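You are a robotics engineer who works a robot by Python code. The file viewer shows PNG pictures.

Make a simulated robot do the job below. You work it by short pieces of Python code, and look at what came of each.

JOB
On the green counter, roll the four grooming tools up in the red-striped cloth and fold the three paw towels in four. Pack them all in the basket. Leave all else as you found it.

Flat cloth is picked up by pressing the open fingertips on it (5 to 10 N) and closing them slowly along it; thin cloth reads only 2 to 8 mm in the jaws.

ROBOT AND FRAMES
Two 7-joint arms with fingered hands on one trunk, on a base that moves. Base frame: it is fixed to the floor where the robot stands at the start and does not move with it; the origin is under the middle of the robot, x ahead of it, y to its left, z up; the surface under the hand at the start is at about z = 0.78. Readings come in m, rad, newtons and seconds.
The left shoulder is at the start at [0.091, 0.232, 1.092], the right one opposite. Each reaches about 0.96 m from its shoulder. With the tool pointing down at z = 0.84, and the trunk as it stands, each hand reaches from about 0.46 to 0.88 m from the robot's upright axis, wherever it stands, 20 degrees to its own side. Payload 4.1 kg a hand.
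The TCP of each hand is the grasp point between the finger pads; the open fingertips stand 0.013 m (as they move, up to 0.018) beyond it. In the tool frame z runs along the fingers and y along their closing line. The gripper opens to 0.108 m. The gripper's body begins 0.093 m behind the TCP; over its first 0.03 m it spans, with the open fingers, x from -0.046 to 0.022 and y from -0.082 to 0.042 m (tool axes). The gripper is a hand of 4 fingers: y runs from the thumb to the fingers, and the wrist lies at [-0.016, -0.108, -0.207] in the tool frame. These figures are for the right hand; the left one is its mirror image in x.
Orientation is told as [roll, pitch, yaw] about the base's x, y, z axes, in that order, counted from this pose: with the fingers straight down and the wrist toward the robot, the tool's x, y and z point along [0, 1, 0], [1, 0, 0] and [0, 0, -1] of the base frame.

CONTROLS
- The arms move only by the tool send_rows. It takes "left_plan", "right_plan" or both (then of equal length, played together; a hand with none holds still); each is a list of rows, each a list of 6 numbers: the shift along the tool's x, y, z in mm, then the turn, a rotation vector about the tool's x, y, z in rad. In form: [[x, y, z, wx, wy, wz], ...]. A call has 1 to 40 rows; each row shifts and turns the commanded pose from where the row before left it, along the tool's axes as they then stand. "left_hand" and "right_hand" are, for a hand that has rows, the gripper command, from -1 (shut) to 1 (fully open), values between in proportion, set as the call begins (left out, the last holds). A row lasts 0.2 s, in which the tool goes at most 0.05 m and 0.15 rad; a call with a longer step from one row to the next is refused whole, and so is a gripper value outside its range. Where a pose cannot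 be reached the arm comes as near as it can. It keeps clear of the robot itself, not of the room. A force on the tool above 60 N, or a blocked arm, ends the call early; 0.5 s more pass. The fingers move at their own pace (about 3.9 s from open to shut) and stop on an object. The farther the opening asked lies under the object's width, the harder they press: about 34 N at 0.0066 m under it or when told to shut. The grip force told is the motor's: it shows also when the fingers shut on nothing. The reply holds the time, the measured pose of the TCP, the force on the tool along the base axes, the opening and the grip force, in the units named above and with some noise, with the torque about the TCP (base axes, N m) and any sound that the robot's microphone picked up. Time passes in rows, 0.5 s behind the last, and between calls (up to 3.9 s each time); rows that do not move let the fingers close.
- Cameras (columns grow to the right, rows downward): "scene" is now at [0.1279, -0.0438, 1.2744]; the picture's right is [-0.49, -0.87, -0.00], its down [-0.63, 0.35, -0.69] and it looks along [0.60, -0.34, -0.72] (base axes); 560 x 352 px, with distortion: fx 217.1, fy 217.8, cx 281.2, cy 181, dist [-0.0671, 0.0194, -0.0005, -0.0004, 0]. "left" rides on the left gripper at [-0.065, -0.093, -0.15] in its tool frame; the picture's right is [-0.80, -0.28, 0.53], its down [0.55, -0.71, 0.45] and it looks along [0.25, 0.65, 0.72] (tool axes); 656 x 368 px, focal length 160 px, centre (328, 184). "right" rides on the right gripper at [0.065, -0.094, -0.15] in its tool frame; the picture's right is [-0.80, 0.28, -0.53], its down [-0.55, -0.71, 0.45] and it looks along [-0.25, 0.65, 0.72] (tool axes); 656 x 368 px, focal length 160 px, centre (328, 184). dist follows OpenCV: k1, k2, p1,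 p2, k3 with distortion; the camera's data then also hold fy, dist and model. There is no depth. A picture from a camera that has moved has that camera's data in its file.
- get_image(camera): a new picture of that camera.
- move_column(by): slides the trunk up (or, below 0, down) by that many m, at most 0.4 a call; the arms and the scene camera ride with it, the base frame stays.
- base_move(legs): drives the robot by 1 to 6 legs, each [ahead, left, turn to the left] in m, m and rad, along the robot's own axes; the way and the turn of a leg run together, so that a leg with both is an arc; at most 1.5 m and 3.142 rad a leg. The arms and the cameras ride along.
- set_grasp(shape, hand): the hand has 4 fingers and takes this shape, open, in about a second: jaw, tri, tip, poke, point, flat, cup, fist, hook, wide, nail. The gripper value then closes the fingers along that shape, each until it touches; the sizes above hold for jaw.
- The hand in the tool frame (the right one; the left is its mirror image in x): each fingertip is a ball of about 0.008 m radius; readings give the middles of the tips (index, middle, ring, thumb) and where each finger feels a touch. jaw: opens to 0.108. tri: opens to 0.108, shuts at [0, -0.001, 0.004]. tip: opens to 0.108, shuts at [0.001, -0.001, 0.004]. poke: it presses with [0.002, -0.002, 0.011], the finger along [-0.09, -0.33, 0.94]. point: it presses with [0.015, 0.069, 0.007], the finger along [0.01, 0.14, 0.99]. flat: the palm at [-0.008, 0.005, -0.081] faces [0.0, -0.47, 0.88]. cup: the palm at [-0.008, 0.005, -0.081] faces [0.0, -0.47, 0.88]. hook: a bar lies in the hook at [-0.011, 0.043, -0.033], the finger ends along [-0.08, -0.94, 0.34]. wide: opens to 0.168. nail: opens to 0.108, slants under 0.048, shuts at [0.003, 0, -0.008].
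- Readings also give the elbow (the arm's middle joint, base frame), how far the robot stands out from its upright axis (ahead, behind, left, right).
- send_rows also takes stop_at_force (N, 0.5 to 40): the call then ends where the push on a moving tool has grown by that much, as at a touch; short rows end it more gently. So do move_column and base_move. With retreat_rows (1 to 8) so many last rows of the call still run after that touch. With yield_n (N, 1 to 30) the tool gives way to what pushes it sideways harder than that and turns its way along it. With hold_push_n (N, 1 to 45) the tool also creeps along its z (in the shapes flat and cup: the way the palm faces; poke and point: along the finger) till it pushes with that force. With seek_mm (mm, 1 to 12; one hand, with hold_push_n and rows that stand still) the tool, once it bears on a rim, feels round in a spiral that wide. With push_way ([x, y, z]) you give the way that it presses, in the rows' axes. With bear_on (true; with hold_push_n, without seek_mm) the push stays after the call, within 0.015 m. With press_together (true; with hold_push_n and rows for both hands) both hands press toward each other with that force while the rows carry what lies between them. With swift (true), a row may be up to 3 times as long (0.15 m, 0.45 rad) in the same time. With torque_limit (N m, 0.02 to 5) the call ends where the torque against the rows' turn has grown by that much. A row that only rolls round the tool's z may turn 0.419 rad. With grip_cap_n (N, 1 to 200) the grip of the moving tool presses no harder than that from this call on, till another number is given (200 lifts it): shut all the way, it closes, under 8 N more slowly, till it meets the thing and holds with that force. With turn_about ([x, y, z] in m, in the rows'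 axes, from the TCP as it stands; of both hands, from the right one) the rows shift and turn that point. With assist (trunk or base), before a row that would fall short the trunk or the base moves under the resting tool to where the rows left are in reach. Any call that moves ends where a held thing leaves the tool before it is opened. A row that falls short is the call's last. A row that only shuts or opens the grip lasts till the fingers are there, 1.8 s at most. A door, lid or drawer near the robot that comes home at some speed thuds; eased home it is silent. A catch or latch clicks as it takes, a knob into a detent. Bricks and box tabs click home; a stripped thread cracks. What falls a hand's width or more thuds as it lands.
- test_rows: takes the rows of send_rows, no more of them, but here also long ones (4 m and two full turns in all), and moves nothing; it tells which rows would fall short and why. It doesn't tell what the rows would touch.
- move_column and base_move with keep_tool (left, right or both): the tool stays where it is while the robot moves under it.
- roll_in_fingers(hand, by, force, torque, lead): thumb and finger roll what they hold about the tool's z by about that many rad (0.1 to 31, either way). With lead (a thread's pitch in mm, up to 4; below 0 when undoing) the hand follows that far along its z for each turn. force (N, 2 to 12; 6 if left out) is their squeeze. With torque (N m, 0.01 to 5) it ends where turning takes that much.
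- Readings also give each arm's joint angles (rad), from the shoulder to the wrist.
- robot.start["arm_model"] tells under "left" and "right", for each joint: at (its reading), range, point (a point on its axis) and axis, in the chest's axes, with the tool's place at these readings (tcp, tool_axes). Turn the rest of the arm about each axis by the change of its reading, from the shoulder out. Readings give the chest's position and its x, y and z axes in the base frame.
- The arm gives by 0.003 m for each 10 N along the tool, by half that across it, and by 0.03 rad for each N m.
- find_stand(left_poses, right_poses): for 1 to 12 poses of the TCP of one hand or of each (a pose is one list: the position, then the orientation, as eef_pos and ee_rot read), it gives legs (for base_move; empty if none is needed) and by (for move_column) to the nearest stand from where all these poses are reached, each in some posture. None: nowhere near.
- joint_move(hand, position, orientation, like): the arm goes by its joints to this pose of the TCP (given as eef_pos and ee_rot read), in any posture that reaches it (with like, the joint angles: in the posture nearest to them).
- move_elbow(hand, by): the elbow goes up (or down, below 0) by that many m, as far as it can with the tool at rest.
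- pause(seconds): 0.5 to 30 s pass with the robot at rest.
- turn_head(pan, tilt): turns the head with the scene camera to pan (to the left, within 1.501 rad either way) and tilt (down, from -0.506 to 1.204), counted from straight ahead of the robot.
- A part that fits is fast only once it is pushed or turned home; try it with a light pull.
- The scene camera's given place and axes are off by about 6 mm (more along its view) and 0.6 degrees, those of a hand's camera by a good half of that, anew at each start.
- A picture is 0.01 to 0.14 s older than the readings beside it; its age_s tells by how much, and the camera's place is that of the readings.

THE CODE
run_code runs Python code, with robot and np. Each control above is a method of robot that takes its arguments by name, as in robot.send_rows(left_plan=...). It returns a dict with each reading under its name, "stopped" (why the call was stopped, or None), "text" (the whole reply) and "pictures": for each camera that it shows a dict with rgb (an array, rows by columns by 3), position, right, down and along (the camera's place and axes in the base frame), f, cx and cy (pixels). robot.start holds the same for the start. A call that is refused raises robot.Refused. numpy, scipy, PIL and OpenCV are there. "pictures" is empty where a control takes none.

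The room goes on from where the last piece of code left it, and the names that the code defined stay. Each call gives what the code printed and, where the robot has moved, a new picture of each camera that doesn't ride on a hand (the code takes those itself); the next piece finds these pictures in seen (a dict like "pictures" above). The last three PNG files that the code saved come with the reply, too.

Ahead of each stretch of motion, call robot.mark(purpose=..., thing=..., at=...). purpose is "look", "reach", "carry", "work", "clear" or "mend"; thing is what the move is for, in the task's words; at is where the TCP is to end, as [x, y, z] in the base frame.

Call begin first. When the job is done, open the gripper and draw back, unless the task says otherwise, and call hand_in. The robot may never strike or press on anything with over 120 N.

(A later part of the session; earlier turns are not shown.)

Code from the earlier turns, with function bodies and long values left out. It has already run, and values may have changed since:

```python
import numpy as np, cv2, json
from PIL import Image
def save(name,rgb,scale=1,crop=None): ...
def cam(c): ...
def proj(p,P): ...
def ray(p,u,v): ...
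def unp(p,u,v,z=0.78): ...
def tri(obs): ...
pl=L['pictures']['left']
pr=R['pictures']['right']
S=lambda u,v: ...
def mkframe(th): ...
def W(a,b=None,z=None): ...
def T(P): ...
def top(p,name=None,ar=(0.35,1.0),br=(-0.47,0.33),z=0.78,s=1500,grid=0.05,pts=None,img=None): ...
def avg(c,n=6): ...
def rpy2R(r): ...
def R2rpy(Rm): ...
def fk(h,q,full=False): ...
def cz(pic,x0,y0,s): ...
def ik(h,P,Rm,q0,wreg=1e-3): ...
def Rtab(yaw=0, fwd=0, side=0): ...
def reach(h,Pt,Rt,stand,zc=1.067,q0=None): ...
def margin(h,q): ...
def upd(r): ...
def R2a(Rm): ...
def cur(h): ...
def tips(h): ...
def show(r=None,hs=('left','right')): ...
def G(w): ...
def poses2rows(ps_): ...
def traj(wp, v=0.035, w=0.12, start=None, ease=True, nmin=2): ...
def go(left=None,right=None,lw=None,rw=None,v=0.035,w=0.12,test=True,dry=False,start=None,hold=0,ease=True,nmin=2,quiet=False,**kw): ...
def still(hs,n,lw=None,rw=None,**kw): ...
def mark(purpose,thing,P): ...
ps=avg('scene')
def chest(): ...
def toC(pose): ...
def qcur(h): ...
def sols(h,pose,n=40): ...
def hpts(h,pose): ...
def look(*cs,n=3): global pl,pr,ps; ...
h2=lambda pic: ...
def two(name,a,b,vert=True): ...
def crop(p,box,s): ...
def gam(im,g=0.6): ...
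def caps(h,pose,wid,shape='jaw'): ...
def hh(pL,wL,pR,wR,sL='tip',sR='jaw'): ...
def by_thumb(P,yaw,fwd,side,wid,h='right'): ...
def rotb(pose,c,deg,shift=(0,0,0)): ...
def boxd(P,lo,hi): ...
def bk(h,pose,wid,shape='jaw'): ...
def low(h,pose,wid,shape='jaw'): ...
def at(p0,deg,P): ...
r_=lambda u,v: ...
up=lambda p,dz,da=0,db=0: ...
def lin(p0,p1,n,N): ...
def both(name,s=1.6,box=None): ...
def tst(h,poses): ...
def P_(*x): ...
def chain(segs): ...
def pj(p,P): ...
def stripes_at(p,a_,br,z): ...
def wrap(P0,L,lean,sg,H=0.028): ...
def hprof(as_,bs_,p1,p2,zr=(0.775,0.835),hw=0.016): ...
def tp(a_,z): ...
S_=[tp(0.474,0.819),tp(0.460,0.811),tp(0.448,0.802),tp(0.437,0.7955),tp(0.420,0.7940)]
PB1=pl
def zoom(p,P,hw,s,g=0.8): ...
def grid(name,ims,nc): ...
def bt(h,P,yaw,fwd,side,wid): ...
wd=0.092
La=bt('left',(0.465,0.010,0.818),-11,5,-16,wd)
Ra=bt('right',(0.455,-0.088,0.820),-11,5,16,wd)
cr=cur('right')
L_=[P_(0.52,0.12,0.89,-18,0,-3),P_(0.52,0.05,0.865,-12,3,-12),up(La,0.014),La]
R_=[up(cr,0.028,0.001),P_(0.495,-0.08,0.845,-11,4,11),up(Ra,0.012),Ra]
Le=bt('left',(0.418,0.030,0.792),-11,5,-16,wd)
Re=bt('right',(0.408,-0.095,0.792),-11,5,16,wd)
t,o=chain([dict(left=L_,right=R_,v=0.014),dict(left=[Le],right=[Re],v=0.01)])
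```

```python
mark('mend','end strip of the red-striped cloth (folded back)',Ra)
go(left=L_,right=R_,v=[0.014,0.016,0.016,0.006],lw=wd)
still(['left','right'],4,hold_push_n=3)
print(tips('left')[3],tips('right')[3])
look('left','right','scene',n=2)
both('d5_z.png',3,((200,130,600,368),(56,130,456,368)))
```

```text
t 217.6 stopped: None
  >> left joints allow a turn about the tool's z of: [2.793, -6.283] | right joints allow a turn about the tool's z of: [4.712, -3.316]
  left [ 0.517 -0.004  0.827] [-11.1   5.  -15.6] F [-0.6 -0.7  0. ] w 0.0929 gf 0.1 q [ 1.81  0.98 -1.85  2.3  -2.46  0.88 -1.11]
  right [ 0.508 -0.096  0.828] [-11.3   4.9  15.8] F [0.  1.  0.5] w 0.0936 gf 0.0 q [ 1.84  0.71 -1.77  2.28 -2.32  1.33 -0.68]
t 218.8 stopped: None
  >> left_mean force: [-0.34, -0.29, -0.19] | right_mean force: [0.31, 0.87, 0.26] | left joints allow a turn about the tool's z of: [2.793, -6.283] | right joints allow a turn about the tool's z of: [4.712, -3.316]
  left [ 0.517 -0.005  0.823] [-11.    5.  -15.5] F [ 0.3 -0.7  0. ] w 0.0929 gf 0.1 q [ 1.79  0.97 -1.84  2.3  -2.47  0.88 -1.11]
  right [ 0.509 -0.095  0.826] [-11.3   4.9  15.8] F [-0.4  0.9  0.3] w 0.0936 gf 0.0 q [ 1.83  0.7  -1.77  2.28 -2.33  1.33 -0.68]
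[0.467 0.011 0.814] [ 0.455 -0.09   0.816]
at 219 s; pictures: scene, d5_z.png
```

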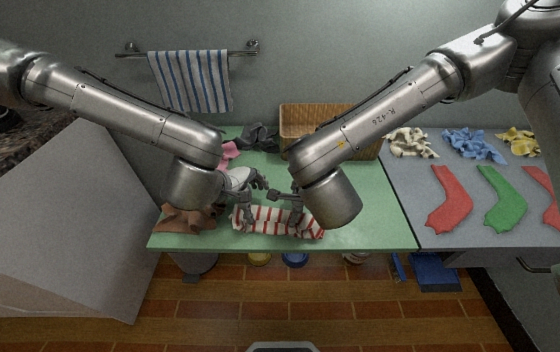

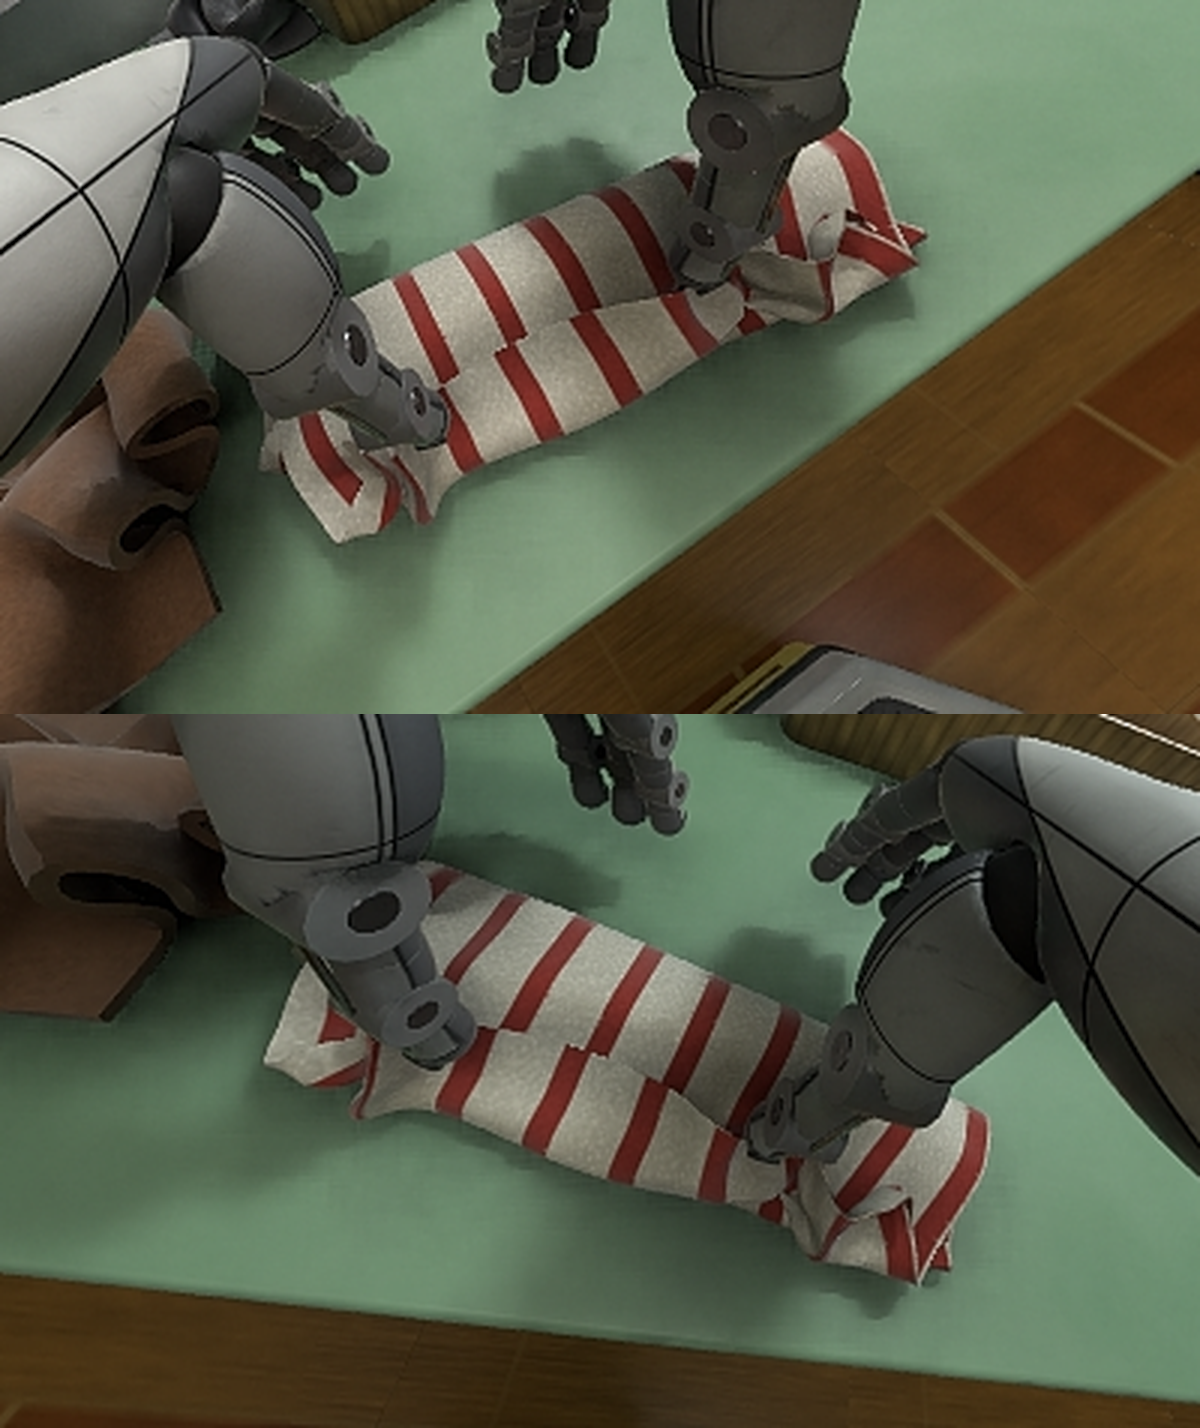

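```python
row=[[0,0,1.5,0,0,0]]*3+[[0.]*6]*3
r=upd(robot.send_rows(left_plan=row,right_plan=row,hold_push_n=3)); show(r)
print(tips('left')[3],tips('right')[3])
look('left','right',n=2)
both('d6_z.png',3,((200,130,600,368),(56,130,456,368)))
```

```text
t 220.7 stopped: None
  >> left_mean force: [-0.81, -0.21, -0.88] | right_mean force: [0.02, -0.35, 1.24] | left joints allow a turn about the tool's z of: [2.793, -0.873] | right joints allow a turn about the tool's z of: [4.712, -3.316]
  left [ 0.517 -0.008  0.812] [-11.    5.  -15.6] F [-1.  0. -1.] w 0.0929 gf 0.0 q [ 1.77  0.95 -1.84  2.29 -2.49  0.9  -1.1 ]
  right [ 0.51  -0.093  0.818] [-11.3   4.9  15.8] F [-0.1 -0.1  1.4] w 0.0936 gf 0.0 q [ 1.82  0.69 -1.78  2.27 -2.35  1.33 -0.68]
[0.467 0.007 0.804] [ 0.456 -0.088  0.808]
at 221 s; pictures: scene, d6_z.png
```

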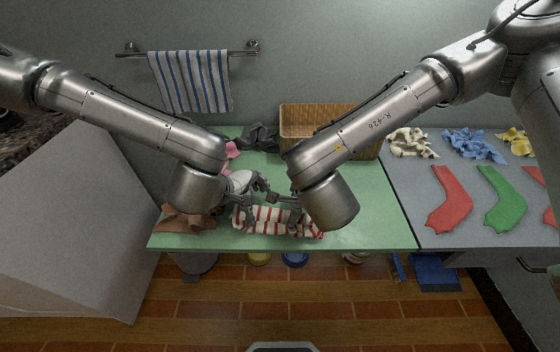

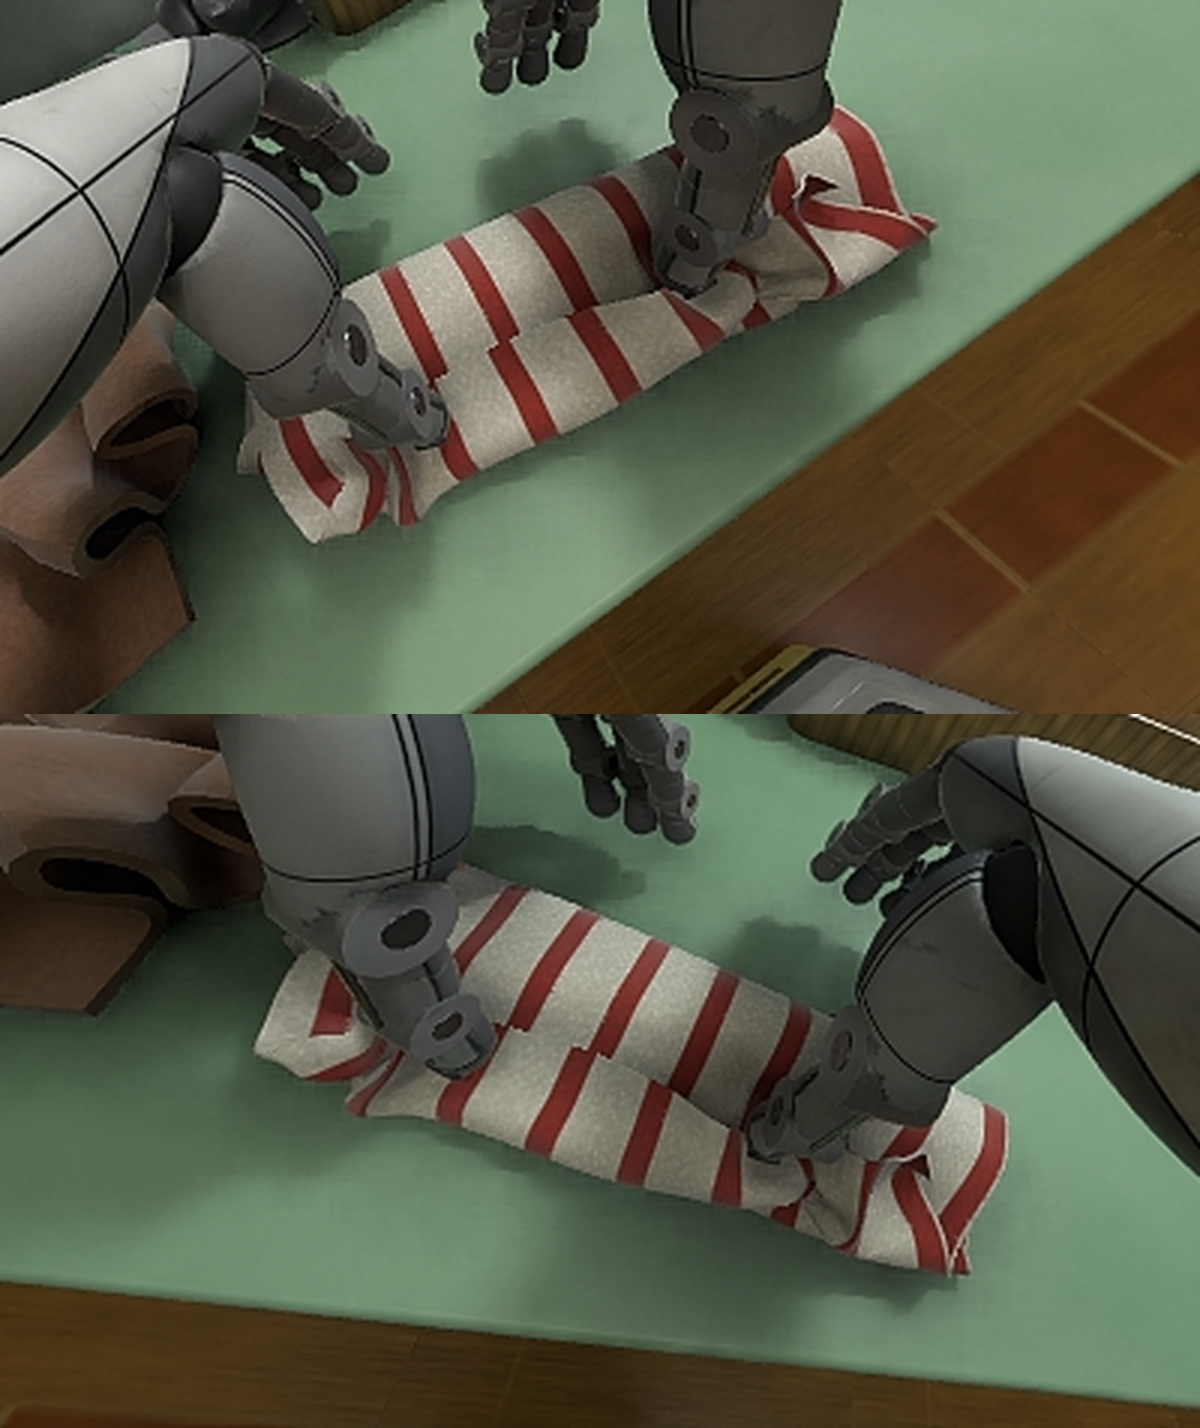

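```python
def trow(h,d):
    return [*map(float,Rtab(*cur(h)[3:]).T@np.array(d,float)),0,0,0]
r=upd(robot.send_rows(left_plan=[trow('left',(-0.9,0.6,-1.3))]*5+[[0.]*6]*2,right_plan=[trow('right',(-0.9,-0.4,-1.8))]*5+[[0.]*6]*2,hold_push_n=4)); show(r)
print(tips('left')[3],tips('right')[3])
look('left','right',n=2)
both('d7_z.png',3,((200,130,600,368),(56,130,456,368)))
```

```text
t 222.6 stopped: None
  >> left_mean force: [-2.22, 0.53, 4.38] | right_mean force: [0.03, 1.27, 4.32] | left joints allow a turn about the tool's z of: [2.793, -0.873] | right joints allow a turn about the tool's z of: [4.712, -3.316]
  left [ 0.513 -0.008  0.798] [-11.1   4.6 -15.5] F [-2.6 -0.3  4.3] w 0.0922 gf 0.0 q [ 1.73  0.94 -1.84  2.29 -2.53  0.92 -1.09]
  right [ 0.504 -0.094  0.811] [-10.9   4.6  15.9] F [-0.6  1.2  4.2] w 0.0914 gf 0.0 q [ 1.8   0.69 -1.78  2.28 -2.37  1.34 -0.66]
[0.461 0.007 0.791] [ 0.45  -0.09   0.803]
at 223 s; pictures: scene, d7_z.png
```

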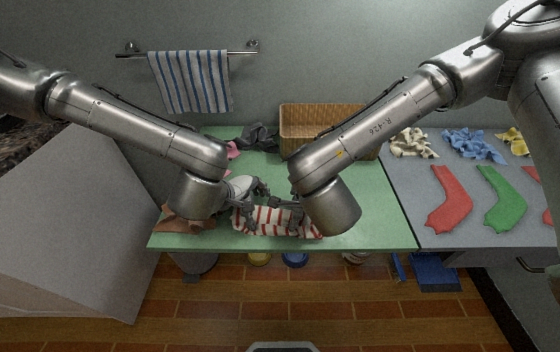

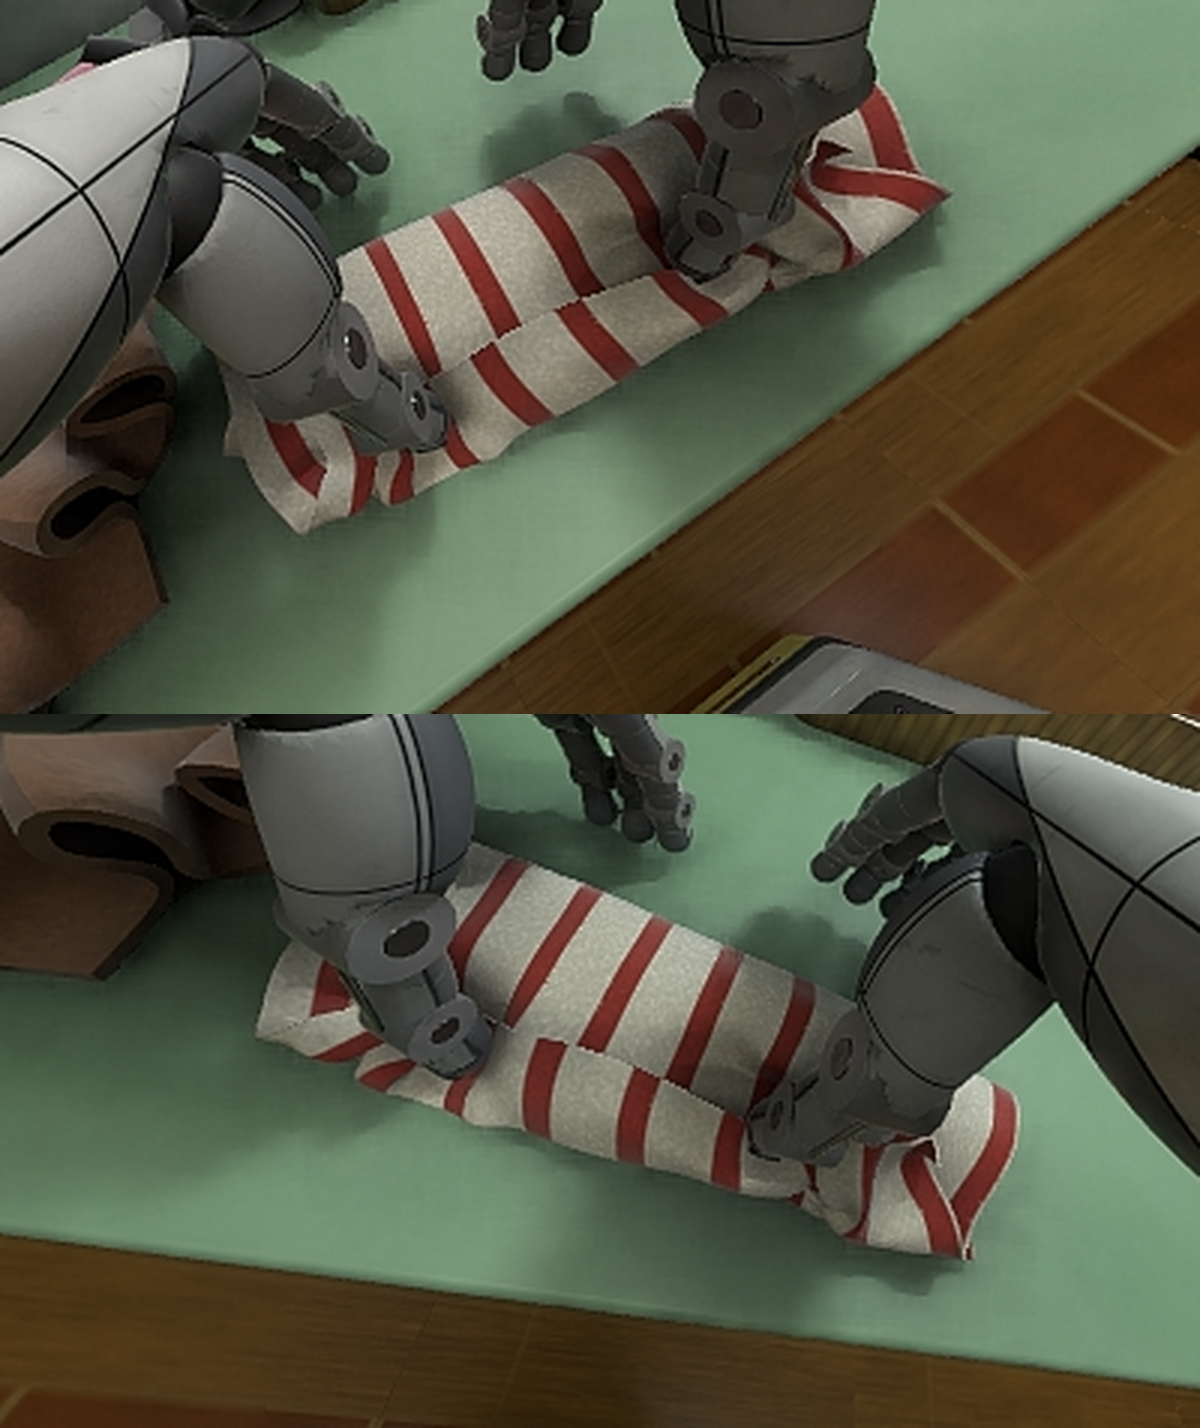

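```python
mark('mend','end strip of the red-striped cloth (folded back)',up(cur('right'),-0.008,-0.02))
r=upd(robot.send_rows(left_plan=[trow('left',(-3.4,1.6,0.1))]*6,right_plan=[trow('right',(-3.4,-0.2,0))]*2+[trow('right',(-3.4,-0.2,-1.5))]*4,hold_push_n=3)); show(r)
print(tips('left')[3],tips('right')[3])
look('left','right','scene',n=2)
both('d8_z.png',3,((200,110,600,348),(56,110,456,348)))
a=top(pl,None,(0.39,0.56),(-0.22,0.12),0.795,3000,0.02)
b=top(pr,None,(0.39,0.56),(-0.22,0.12),0.795,3000,0.02)
Image.fromarray(np.vstack([a,b])).save('d8_t.png')
```

```text
t 224.5 stopped: None
  >> left joints allow a turn about the tool's z of: [2.793, -5.236] | right joints allow a turn about the tool's z of: [4.538, -3.316]
  left [0.493 0.001 0.798] [-11.    4.7 -15.6] F [-1.4 -2.7  1.6] w 0.0932 gf 0.0 q [ 1.71  0.96 -1.82  2.36 -2.56  0.97 -1.06]
  right [ 0.485 -0.095  0.803] [-10.8   5.   15.9] F [-0.6  0.3  1.1] w 0.0914 gf 0.0 q [ 1.78  0.66 -1.78  2.33 -2.4   1.41 -0.61]
[0.441 0.018 0.789] [ 0.432 -0.09   0.795]
at 225 s; pictures: scene, d8_z.png, d8_t.png
```

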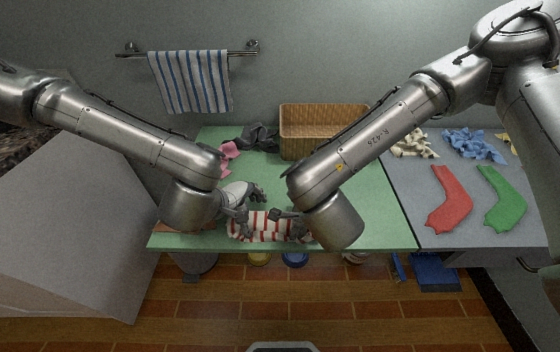

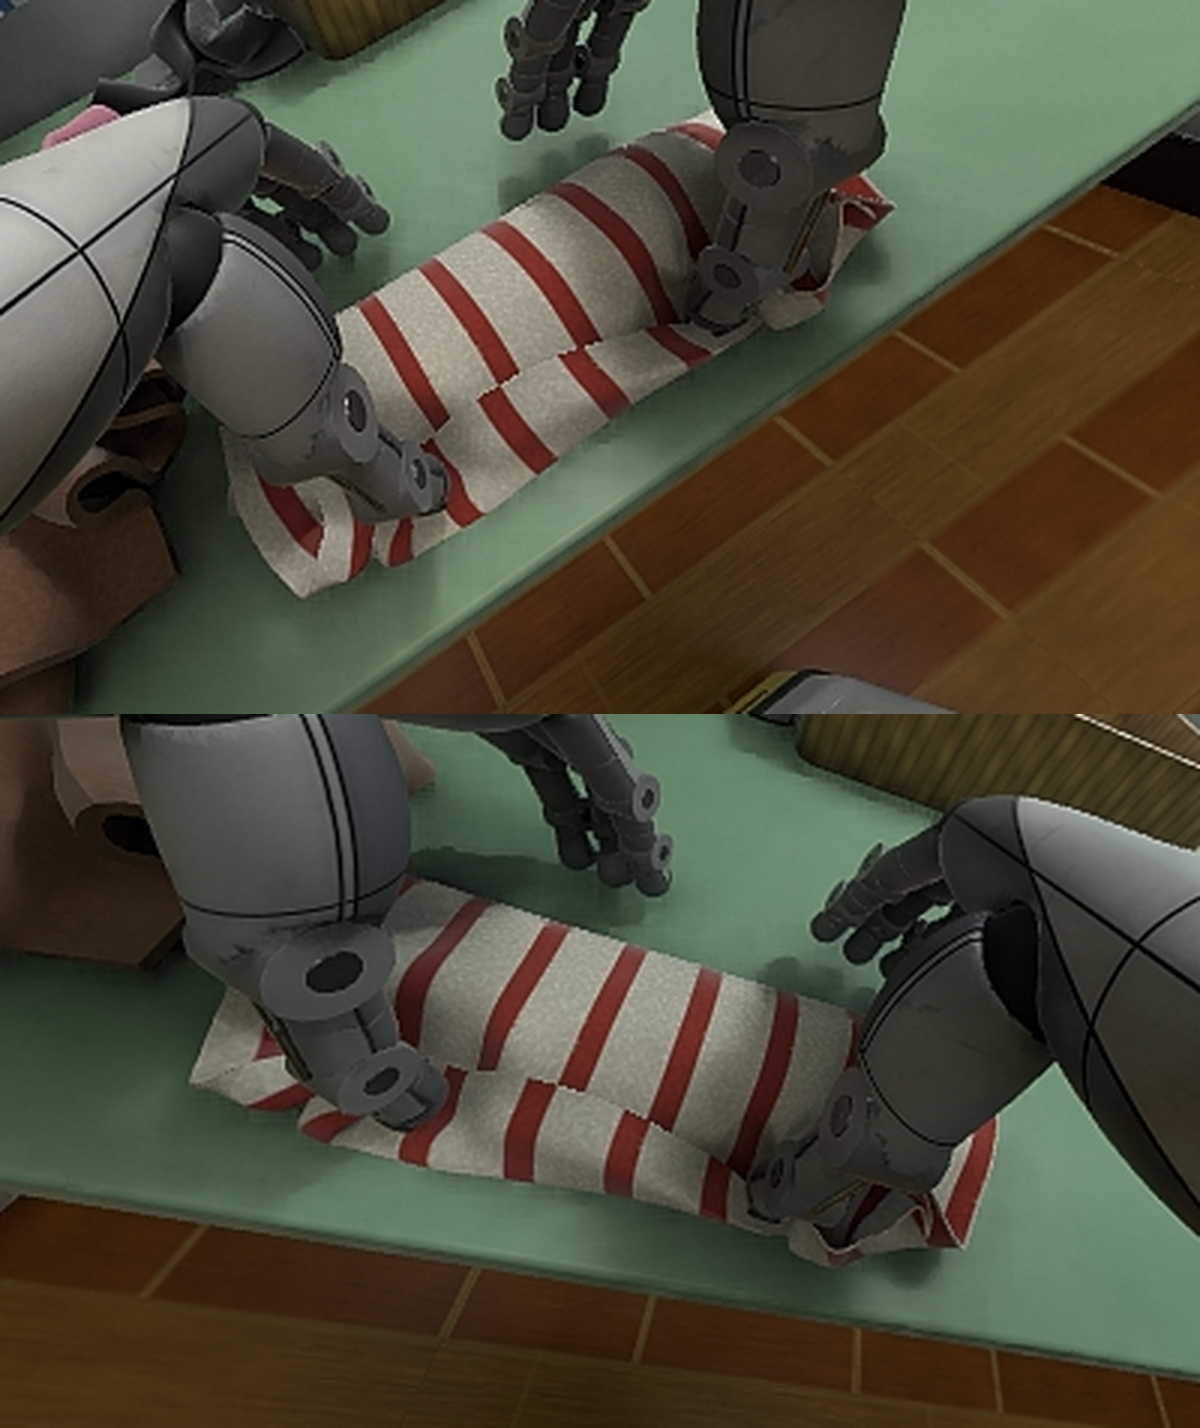

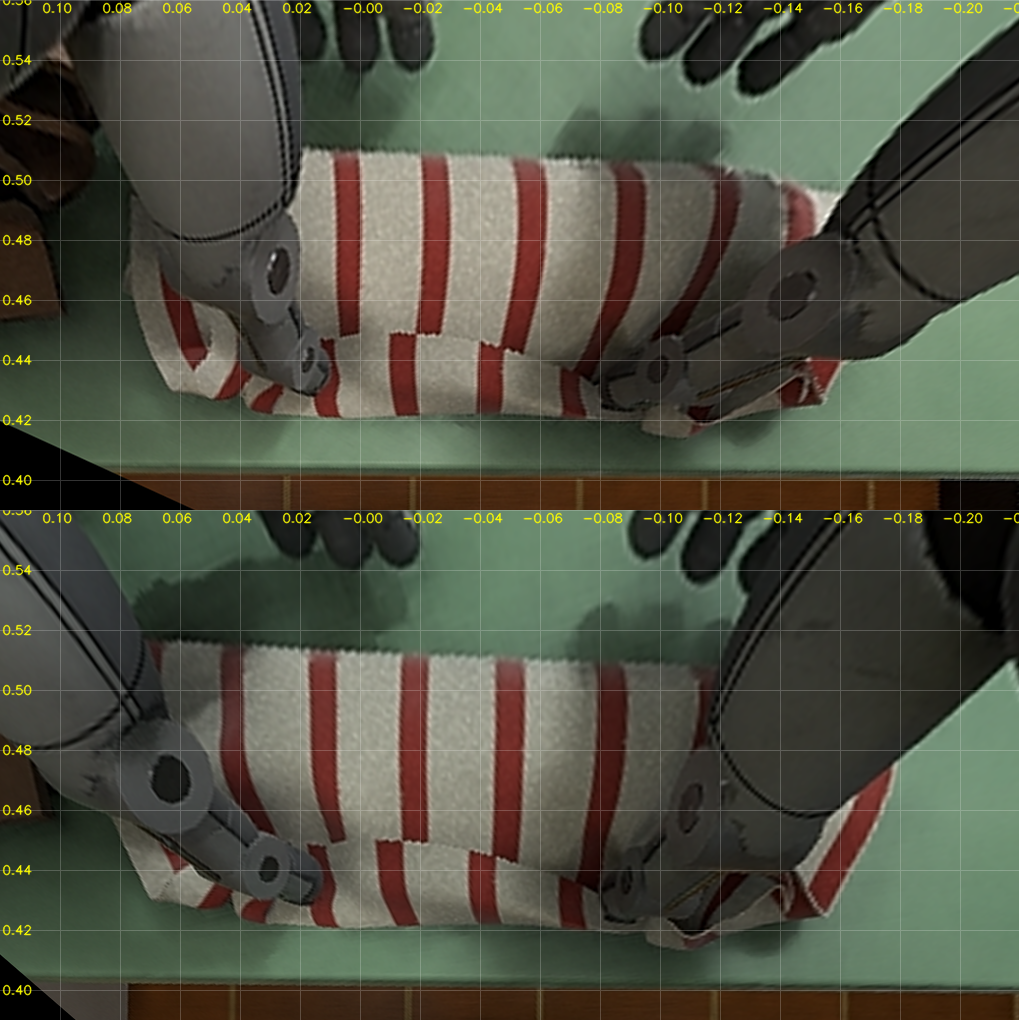

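```python
mark('mend','end strip of the red-striped cloth (folded back)',up(cur('right'),-0.005,-0.018))
r=upd(robot.send_rows(right_plan=[trow('right',(-2.0,0,-2.2))]*2+[trow('right',(-3.5,0,-0.2))]*4,hold_push_n=3)); show(r)
print(tips('left')[3],tips('right')[3])
look('left','right','scene',n=2)
both('d9_z.png',3,((200,110,600,348),(56,110,456,348)))
a=top(pl,None,(0.38,0.55),(-0.22,0.12),0.79,3000,0.02)
b=top(pr,None,(0.38,0.55),(-0.22,0.12),0.79,3000,0.02)
Image.fromarray(np.vstack([a,b])).save('d9_t.png')
```

```text
t 226.6 stopped: None
  >> right joints allow a turn about the tool's z of: [4.538, -3.316]
  left [0.492 0.001 0.798] [-11.    4.6 -15.6] F [-2.6 -1.8  3.1] w 0.0943 gf 0.0 q [ 1.71  0.96 -1.83  2.36 -2.56  0.97 -1.06]
  right [ 0.467 -0.095  0.798] [-10.9   4.8  16. ] F [ 1.1 -0.1  2. ] w 0.0914 gf 0.1 q [ 1.76  0.62 -1.77  2.37 -2.4   1.47 -0.56]
[0.441 0.016 0.789] [ 0.415 -0.089  0.788]
at 227 s; pictures: scene, d9_z.png, d9_t.png
```

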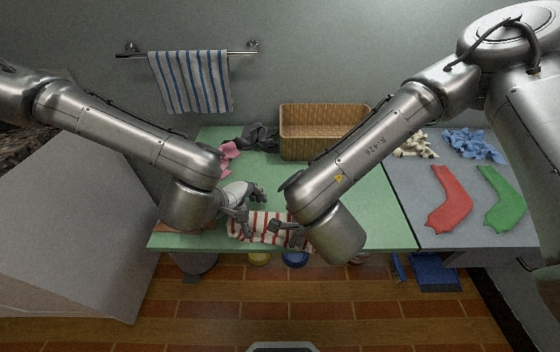

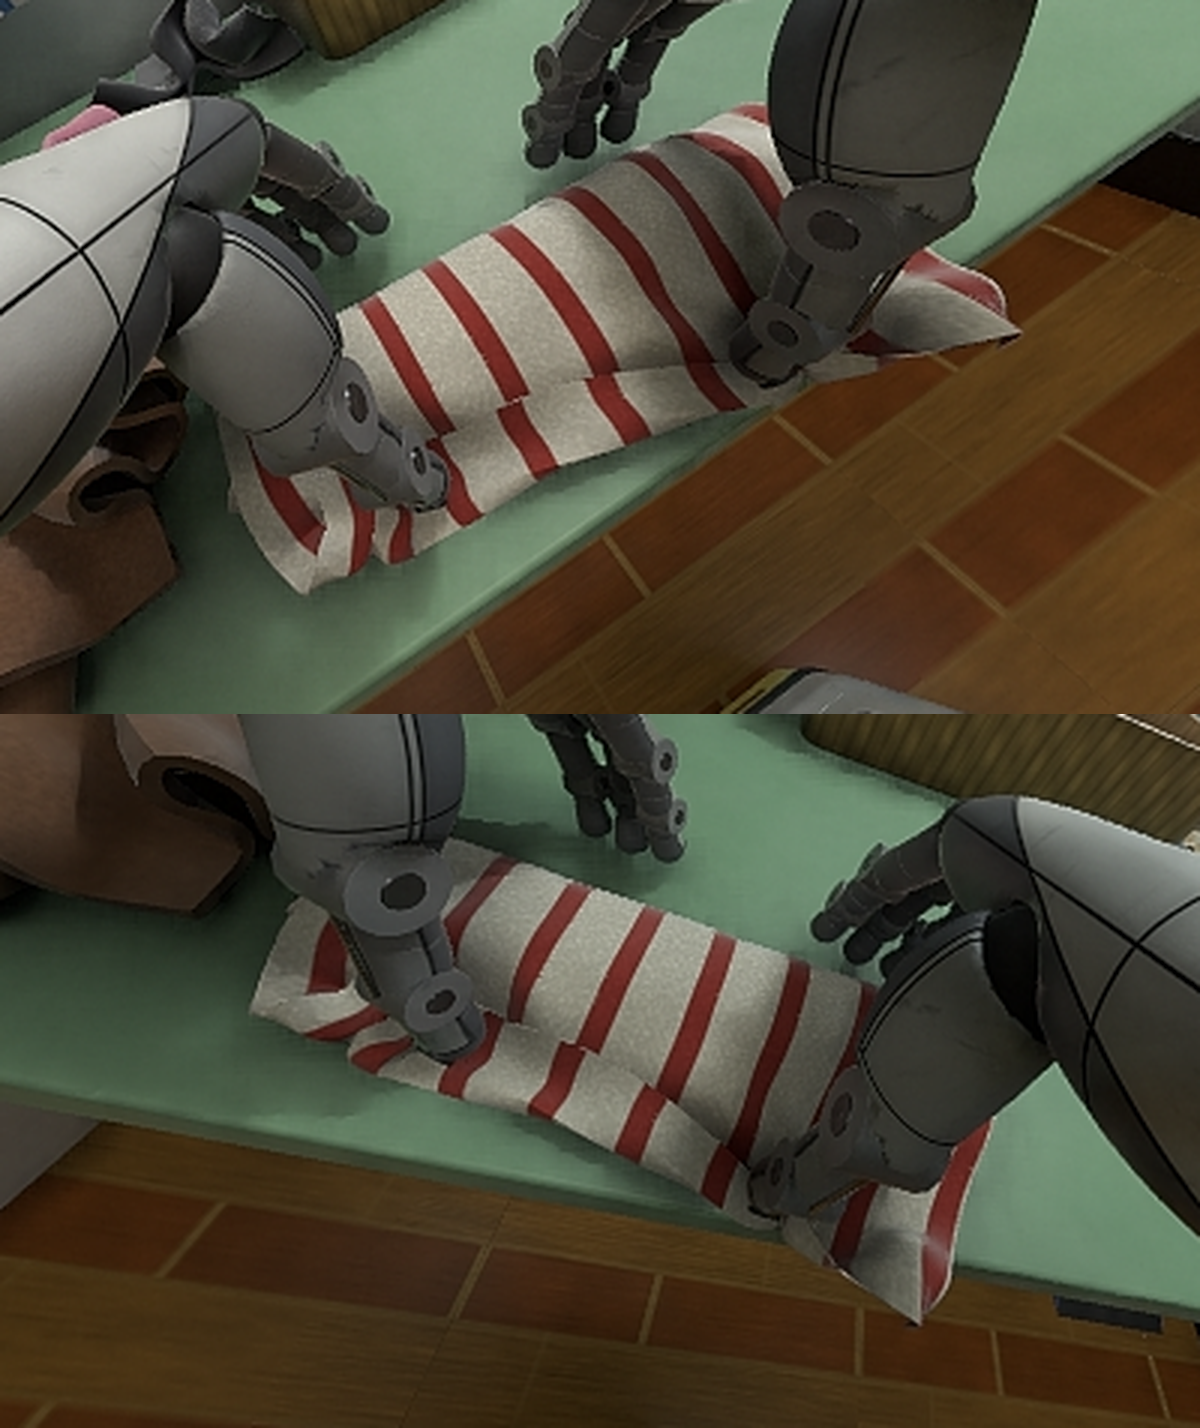

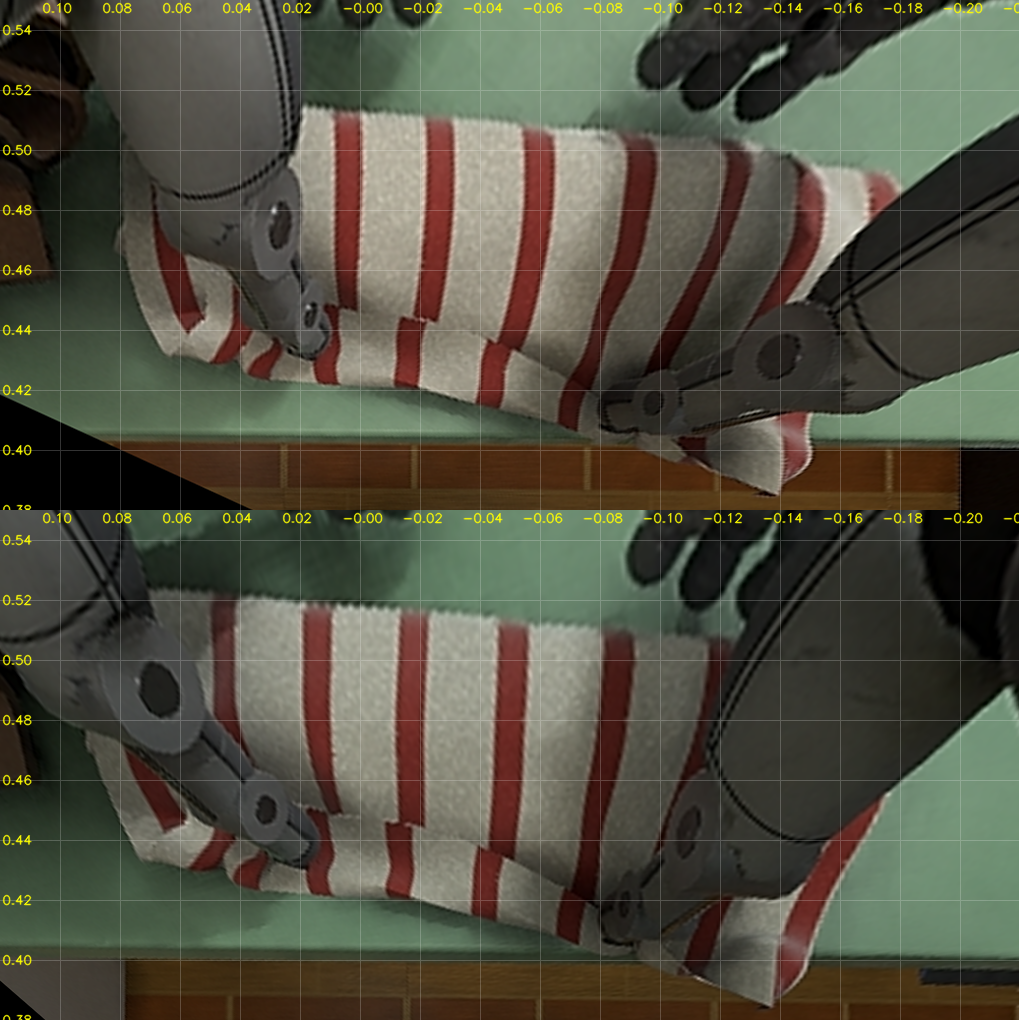

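```python
Rg=P_(0.468,-0.092,0.800,-7,-1,16)
print(low('right',Rg,0.09),hh(cur('left'),0.09,Rg,0.07,'jaw','jaw'))
mark('reach','roll of red-striped cloth',Rg)
go(right=[bt('right',(0.407,-0.089,0.789),-11,4,16,0.0914),bt('right',(0.403,-0.089,0.797),-10,1,16,0.0914),bt('right',(0.408,-0.089,0.803),-8,-2,16,0.0914)],v=0.005,ease=False)
print(tips('right'))
look('left','right','scene',n=2)
both('e0_z.png',3,((200,110,600,348),(56,110,456,348)))
```

```text
0.778 (np.float64(0.0243), np.int64(17), np.int64(17))
t 227.9 stopped: None
  >> right joints allow a turn about the tool's z of: [5.934, -3.316]
  right [ 0.462 -0.093  0.805] [-8.3 -1.9 16. ] F [-1.3  0.8 -0.2] w 0.0925 gf 0.0 q [ 1.78  0.71 -1.75  2.34 -2.3   1.28 -0.68]
[[ 0.517 -0.091  0.802]
 [ 0.514 -0.109  0.797]
 [ 0.511 -0.128  0.795]
 [ 0.409 -0.09   0.801]]
at 228 s; pictures: scene, e0_z.png
```

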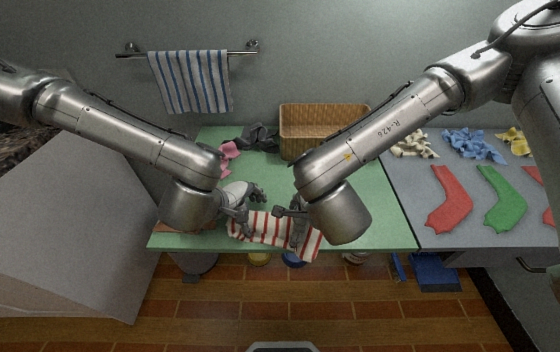

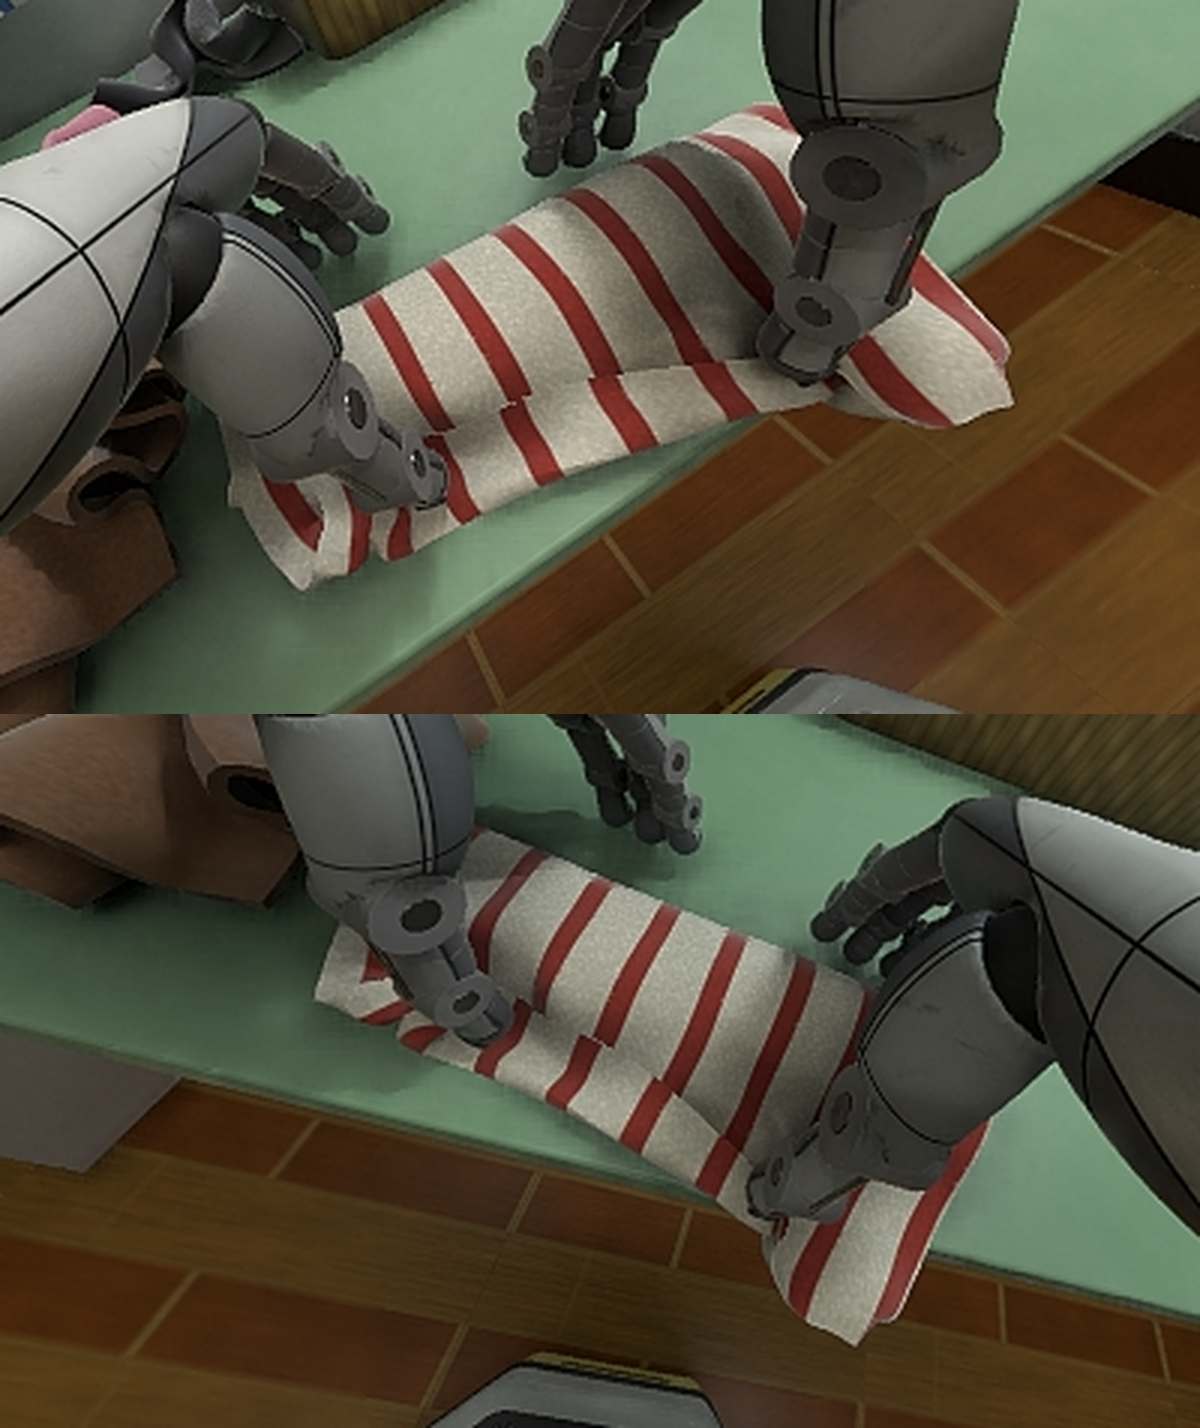

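```python
Rg=P_(0.471,-0.090,0.801,-6,1,16)
mark('reach','roll of red-striped cloth',Rg)
go(right=[P_(0.468,-0.091,0.805,-7,0,16),Rg],v=0.0025,ease=False,rw=0.042,grip_cap_n=12,hold=5)
print(tips('right'))
look('left','right','scene',n=2)
both('e1_z.png',3,((200,110,600,348),(56,110,456,348)))
```

```text
t 230.6 stopped: None
  >> left_mean force: [-2.89, -0.32, 2.21] | right_mean force: [-1.66, 0.86, 5.94] | right_touch: [-, -, -, [-0.0028, -0.0295, 0.006]] | right joints allow a turn about the tool's z of: [4.712, -3.142]
  right [ 0.471 -0.09   0.803] [-6.   0.9 16.1] F [-1.9  0.3  6.3] w 0.0468 gf 5.1 q [ 1.78  0.7  -1.77  2.34 -2.37  1.29 -0.7 ]
[[ 0.5   -0.085  0.802]
 [ 0.5   -0.101  0.796]
 [ 0.498 -0.119  0.795]
 [ 0.437 -0.088  0.799]]
at 232 s; pictures: scene, e1_z.png
```

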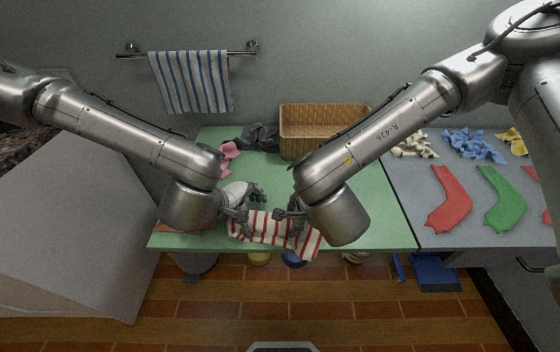

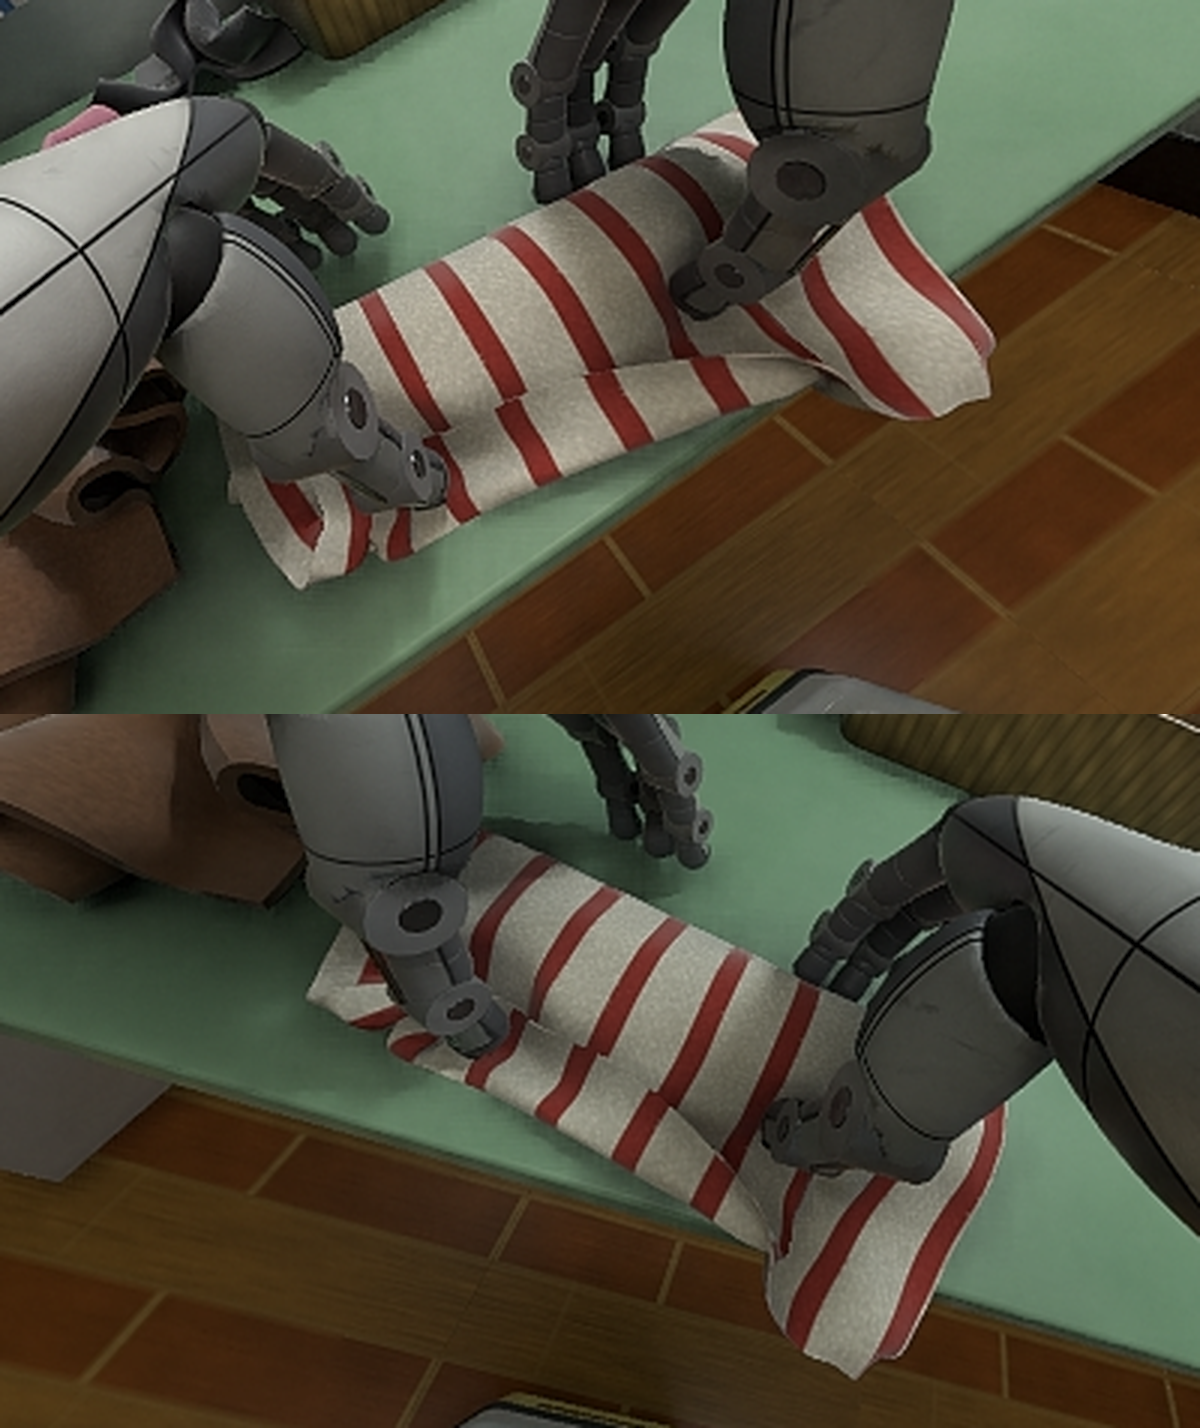

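```python
mark('mend','end strip of the red-striped cloth (folded back)',up(cur('left'),0,-0.016))
r=upd(robot.send_rows(left_plan=[trow('left',(-1.2,0.2,0.1))]*3+[trow('left',(-4,0.4,0.1))]*3,left_hand=1,hold_push_n=2.5)); show(r)
print(tips('left')[3],tips('right')[3])
look('left','right','scene',n=2)
both('e2_z.png',3,((200,110,600,348),(56,110,456,348)))
```

```text
t 233.4 stopped: None
  >> right_touch: [-, -, -, [-0.003, -0.0286, 0.0062]] | left joints allow a turn about the tool's z of: [2.793, -5.236]
  left [0.477 0.003 0.797] [-11.2   4.5 -15.5] F [0.7 0.3 5.4] w 0.1026 gf 0.1 q [ 1.7   0.97 -1.82  2.4  -2.57  1.01 -1.05]
  right [ 0.471 -0.09   0.803] [-5.9  1.  16.1] F [-2.1  0.3  6.1] w 0.0468 gf 5.0 q [ 1.78  0.7  -1.77  2.34 -2.37  1.29 -0.7 ]
[0.422 0.02  0.789] [ 0.436 -0.088  0.8  ]
at 233 s; pictures: scene, e2_z.png
```

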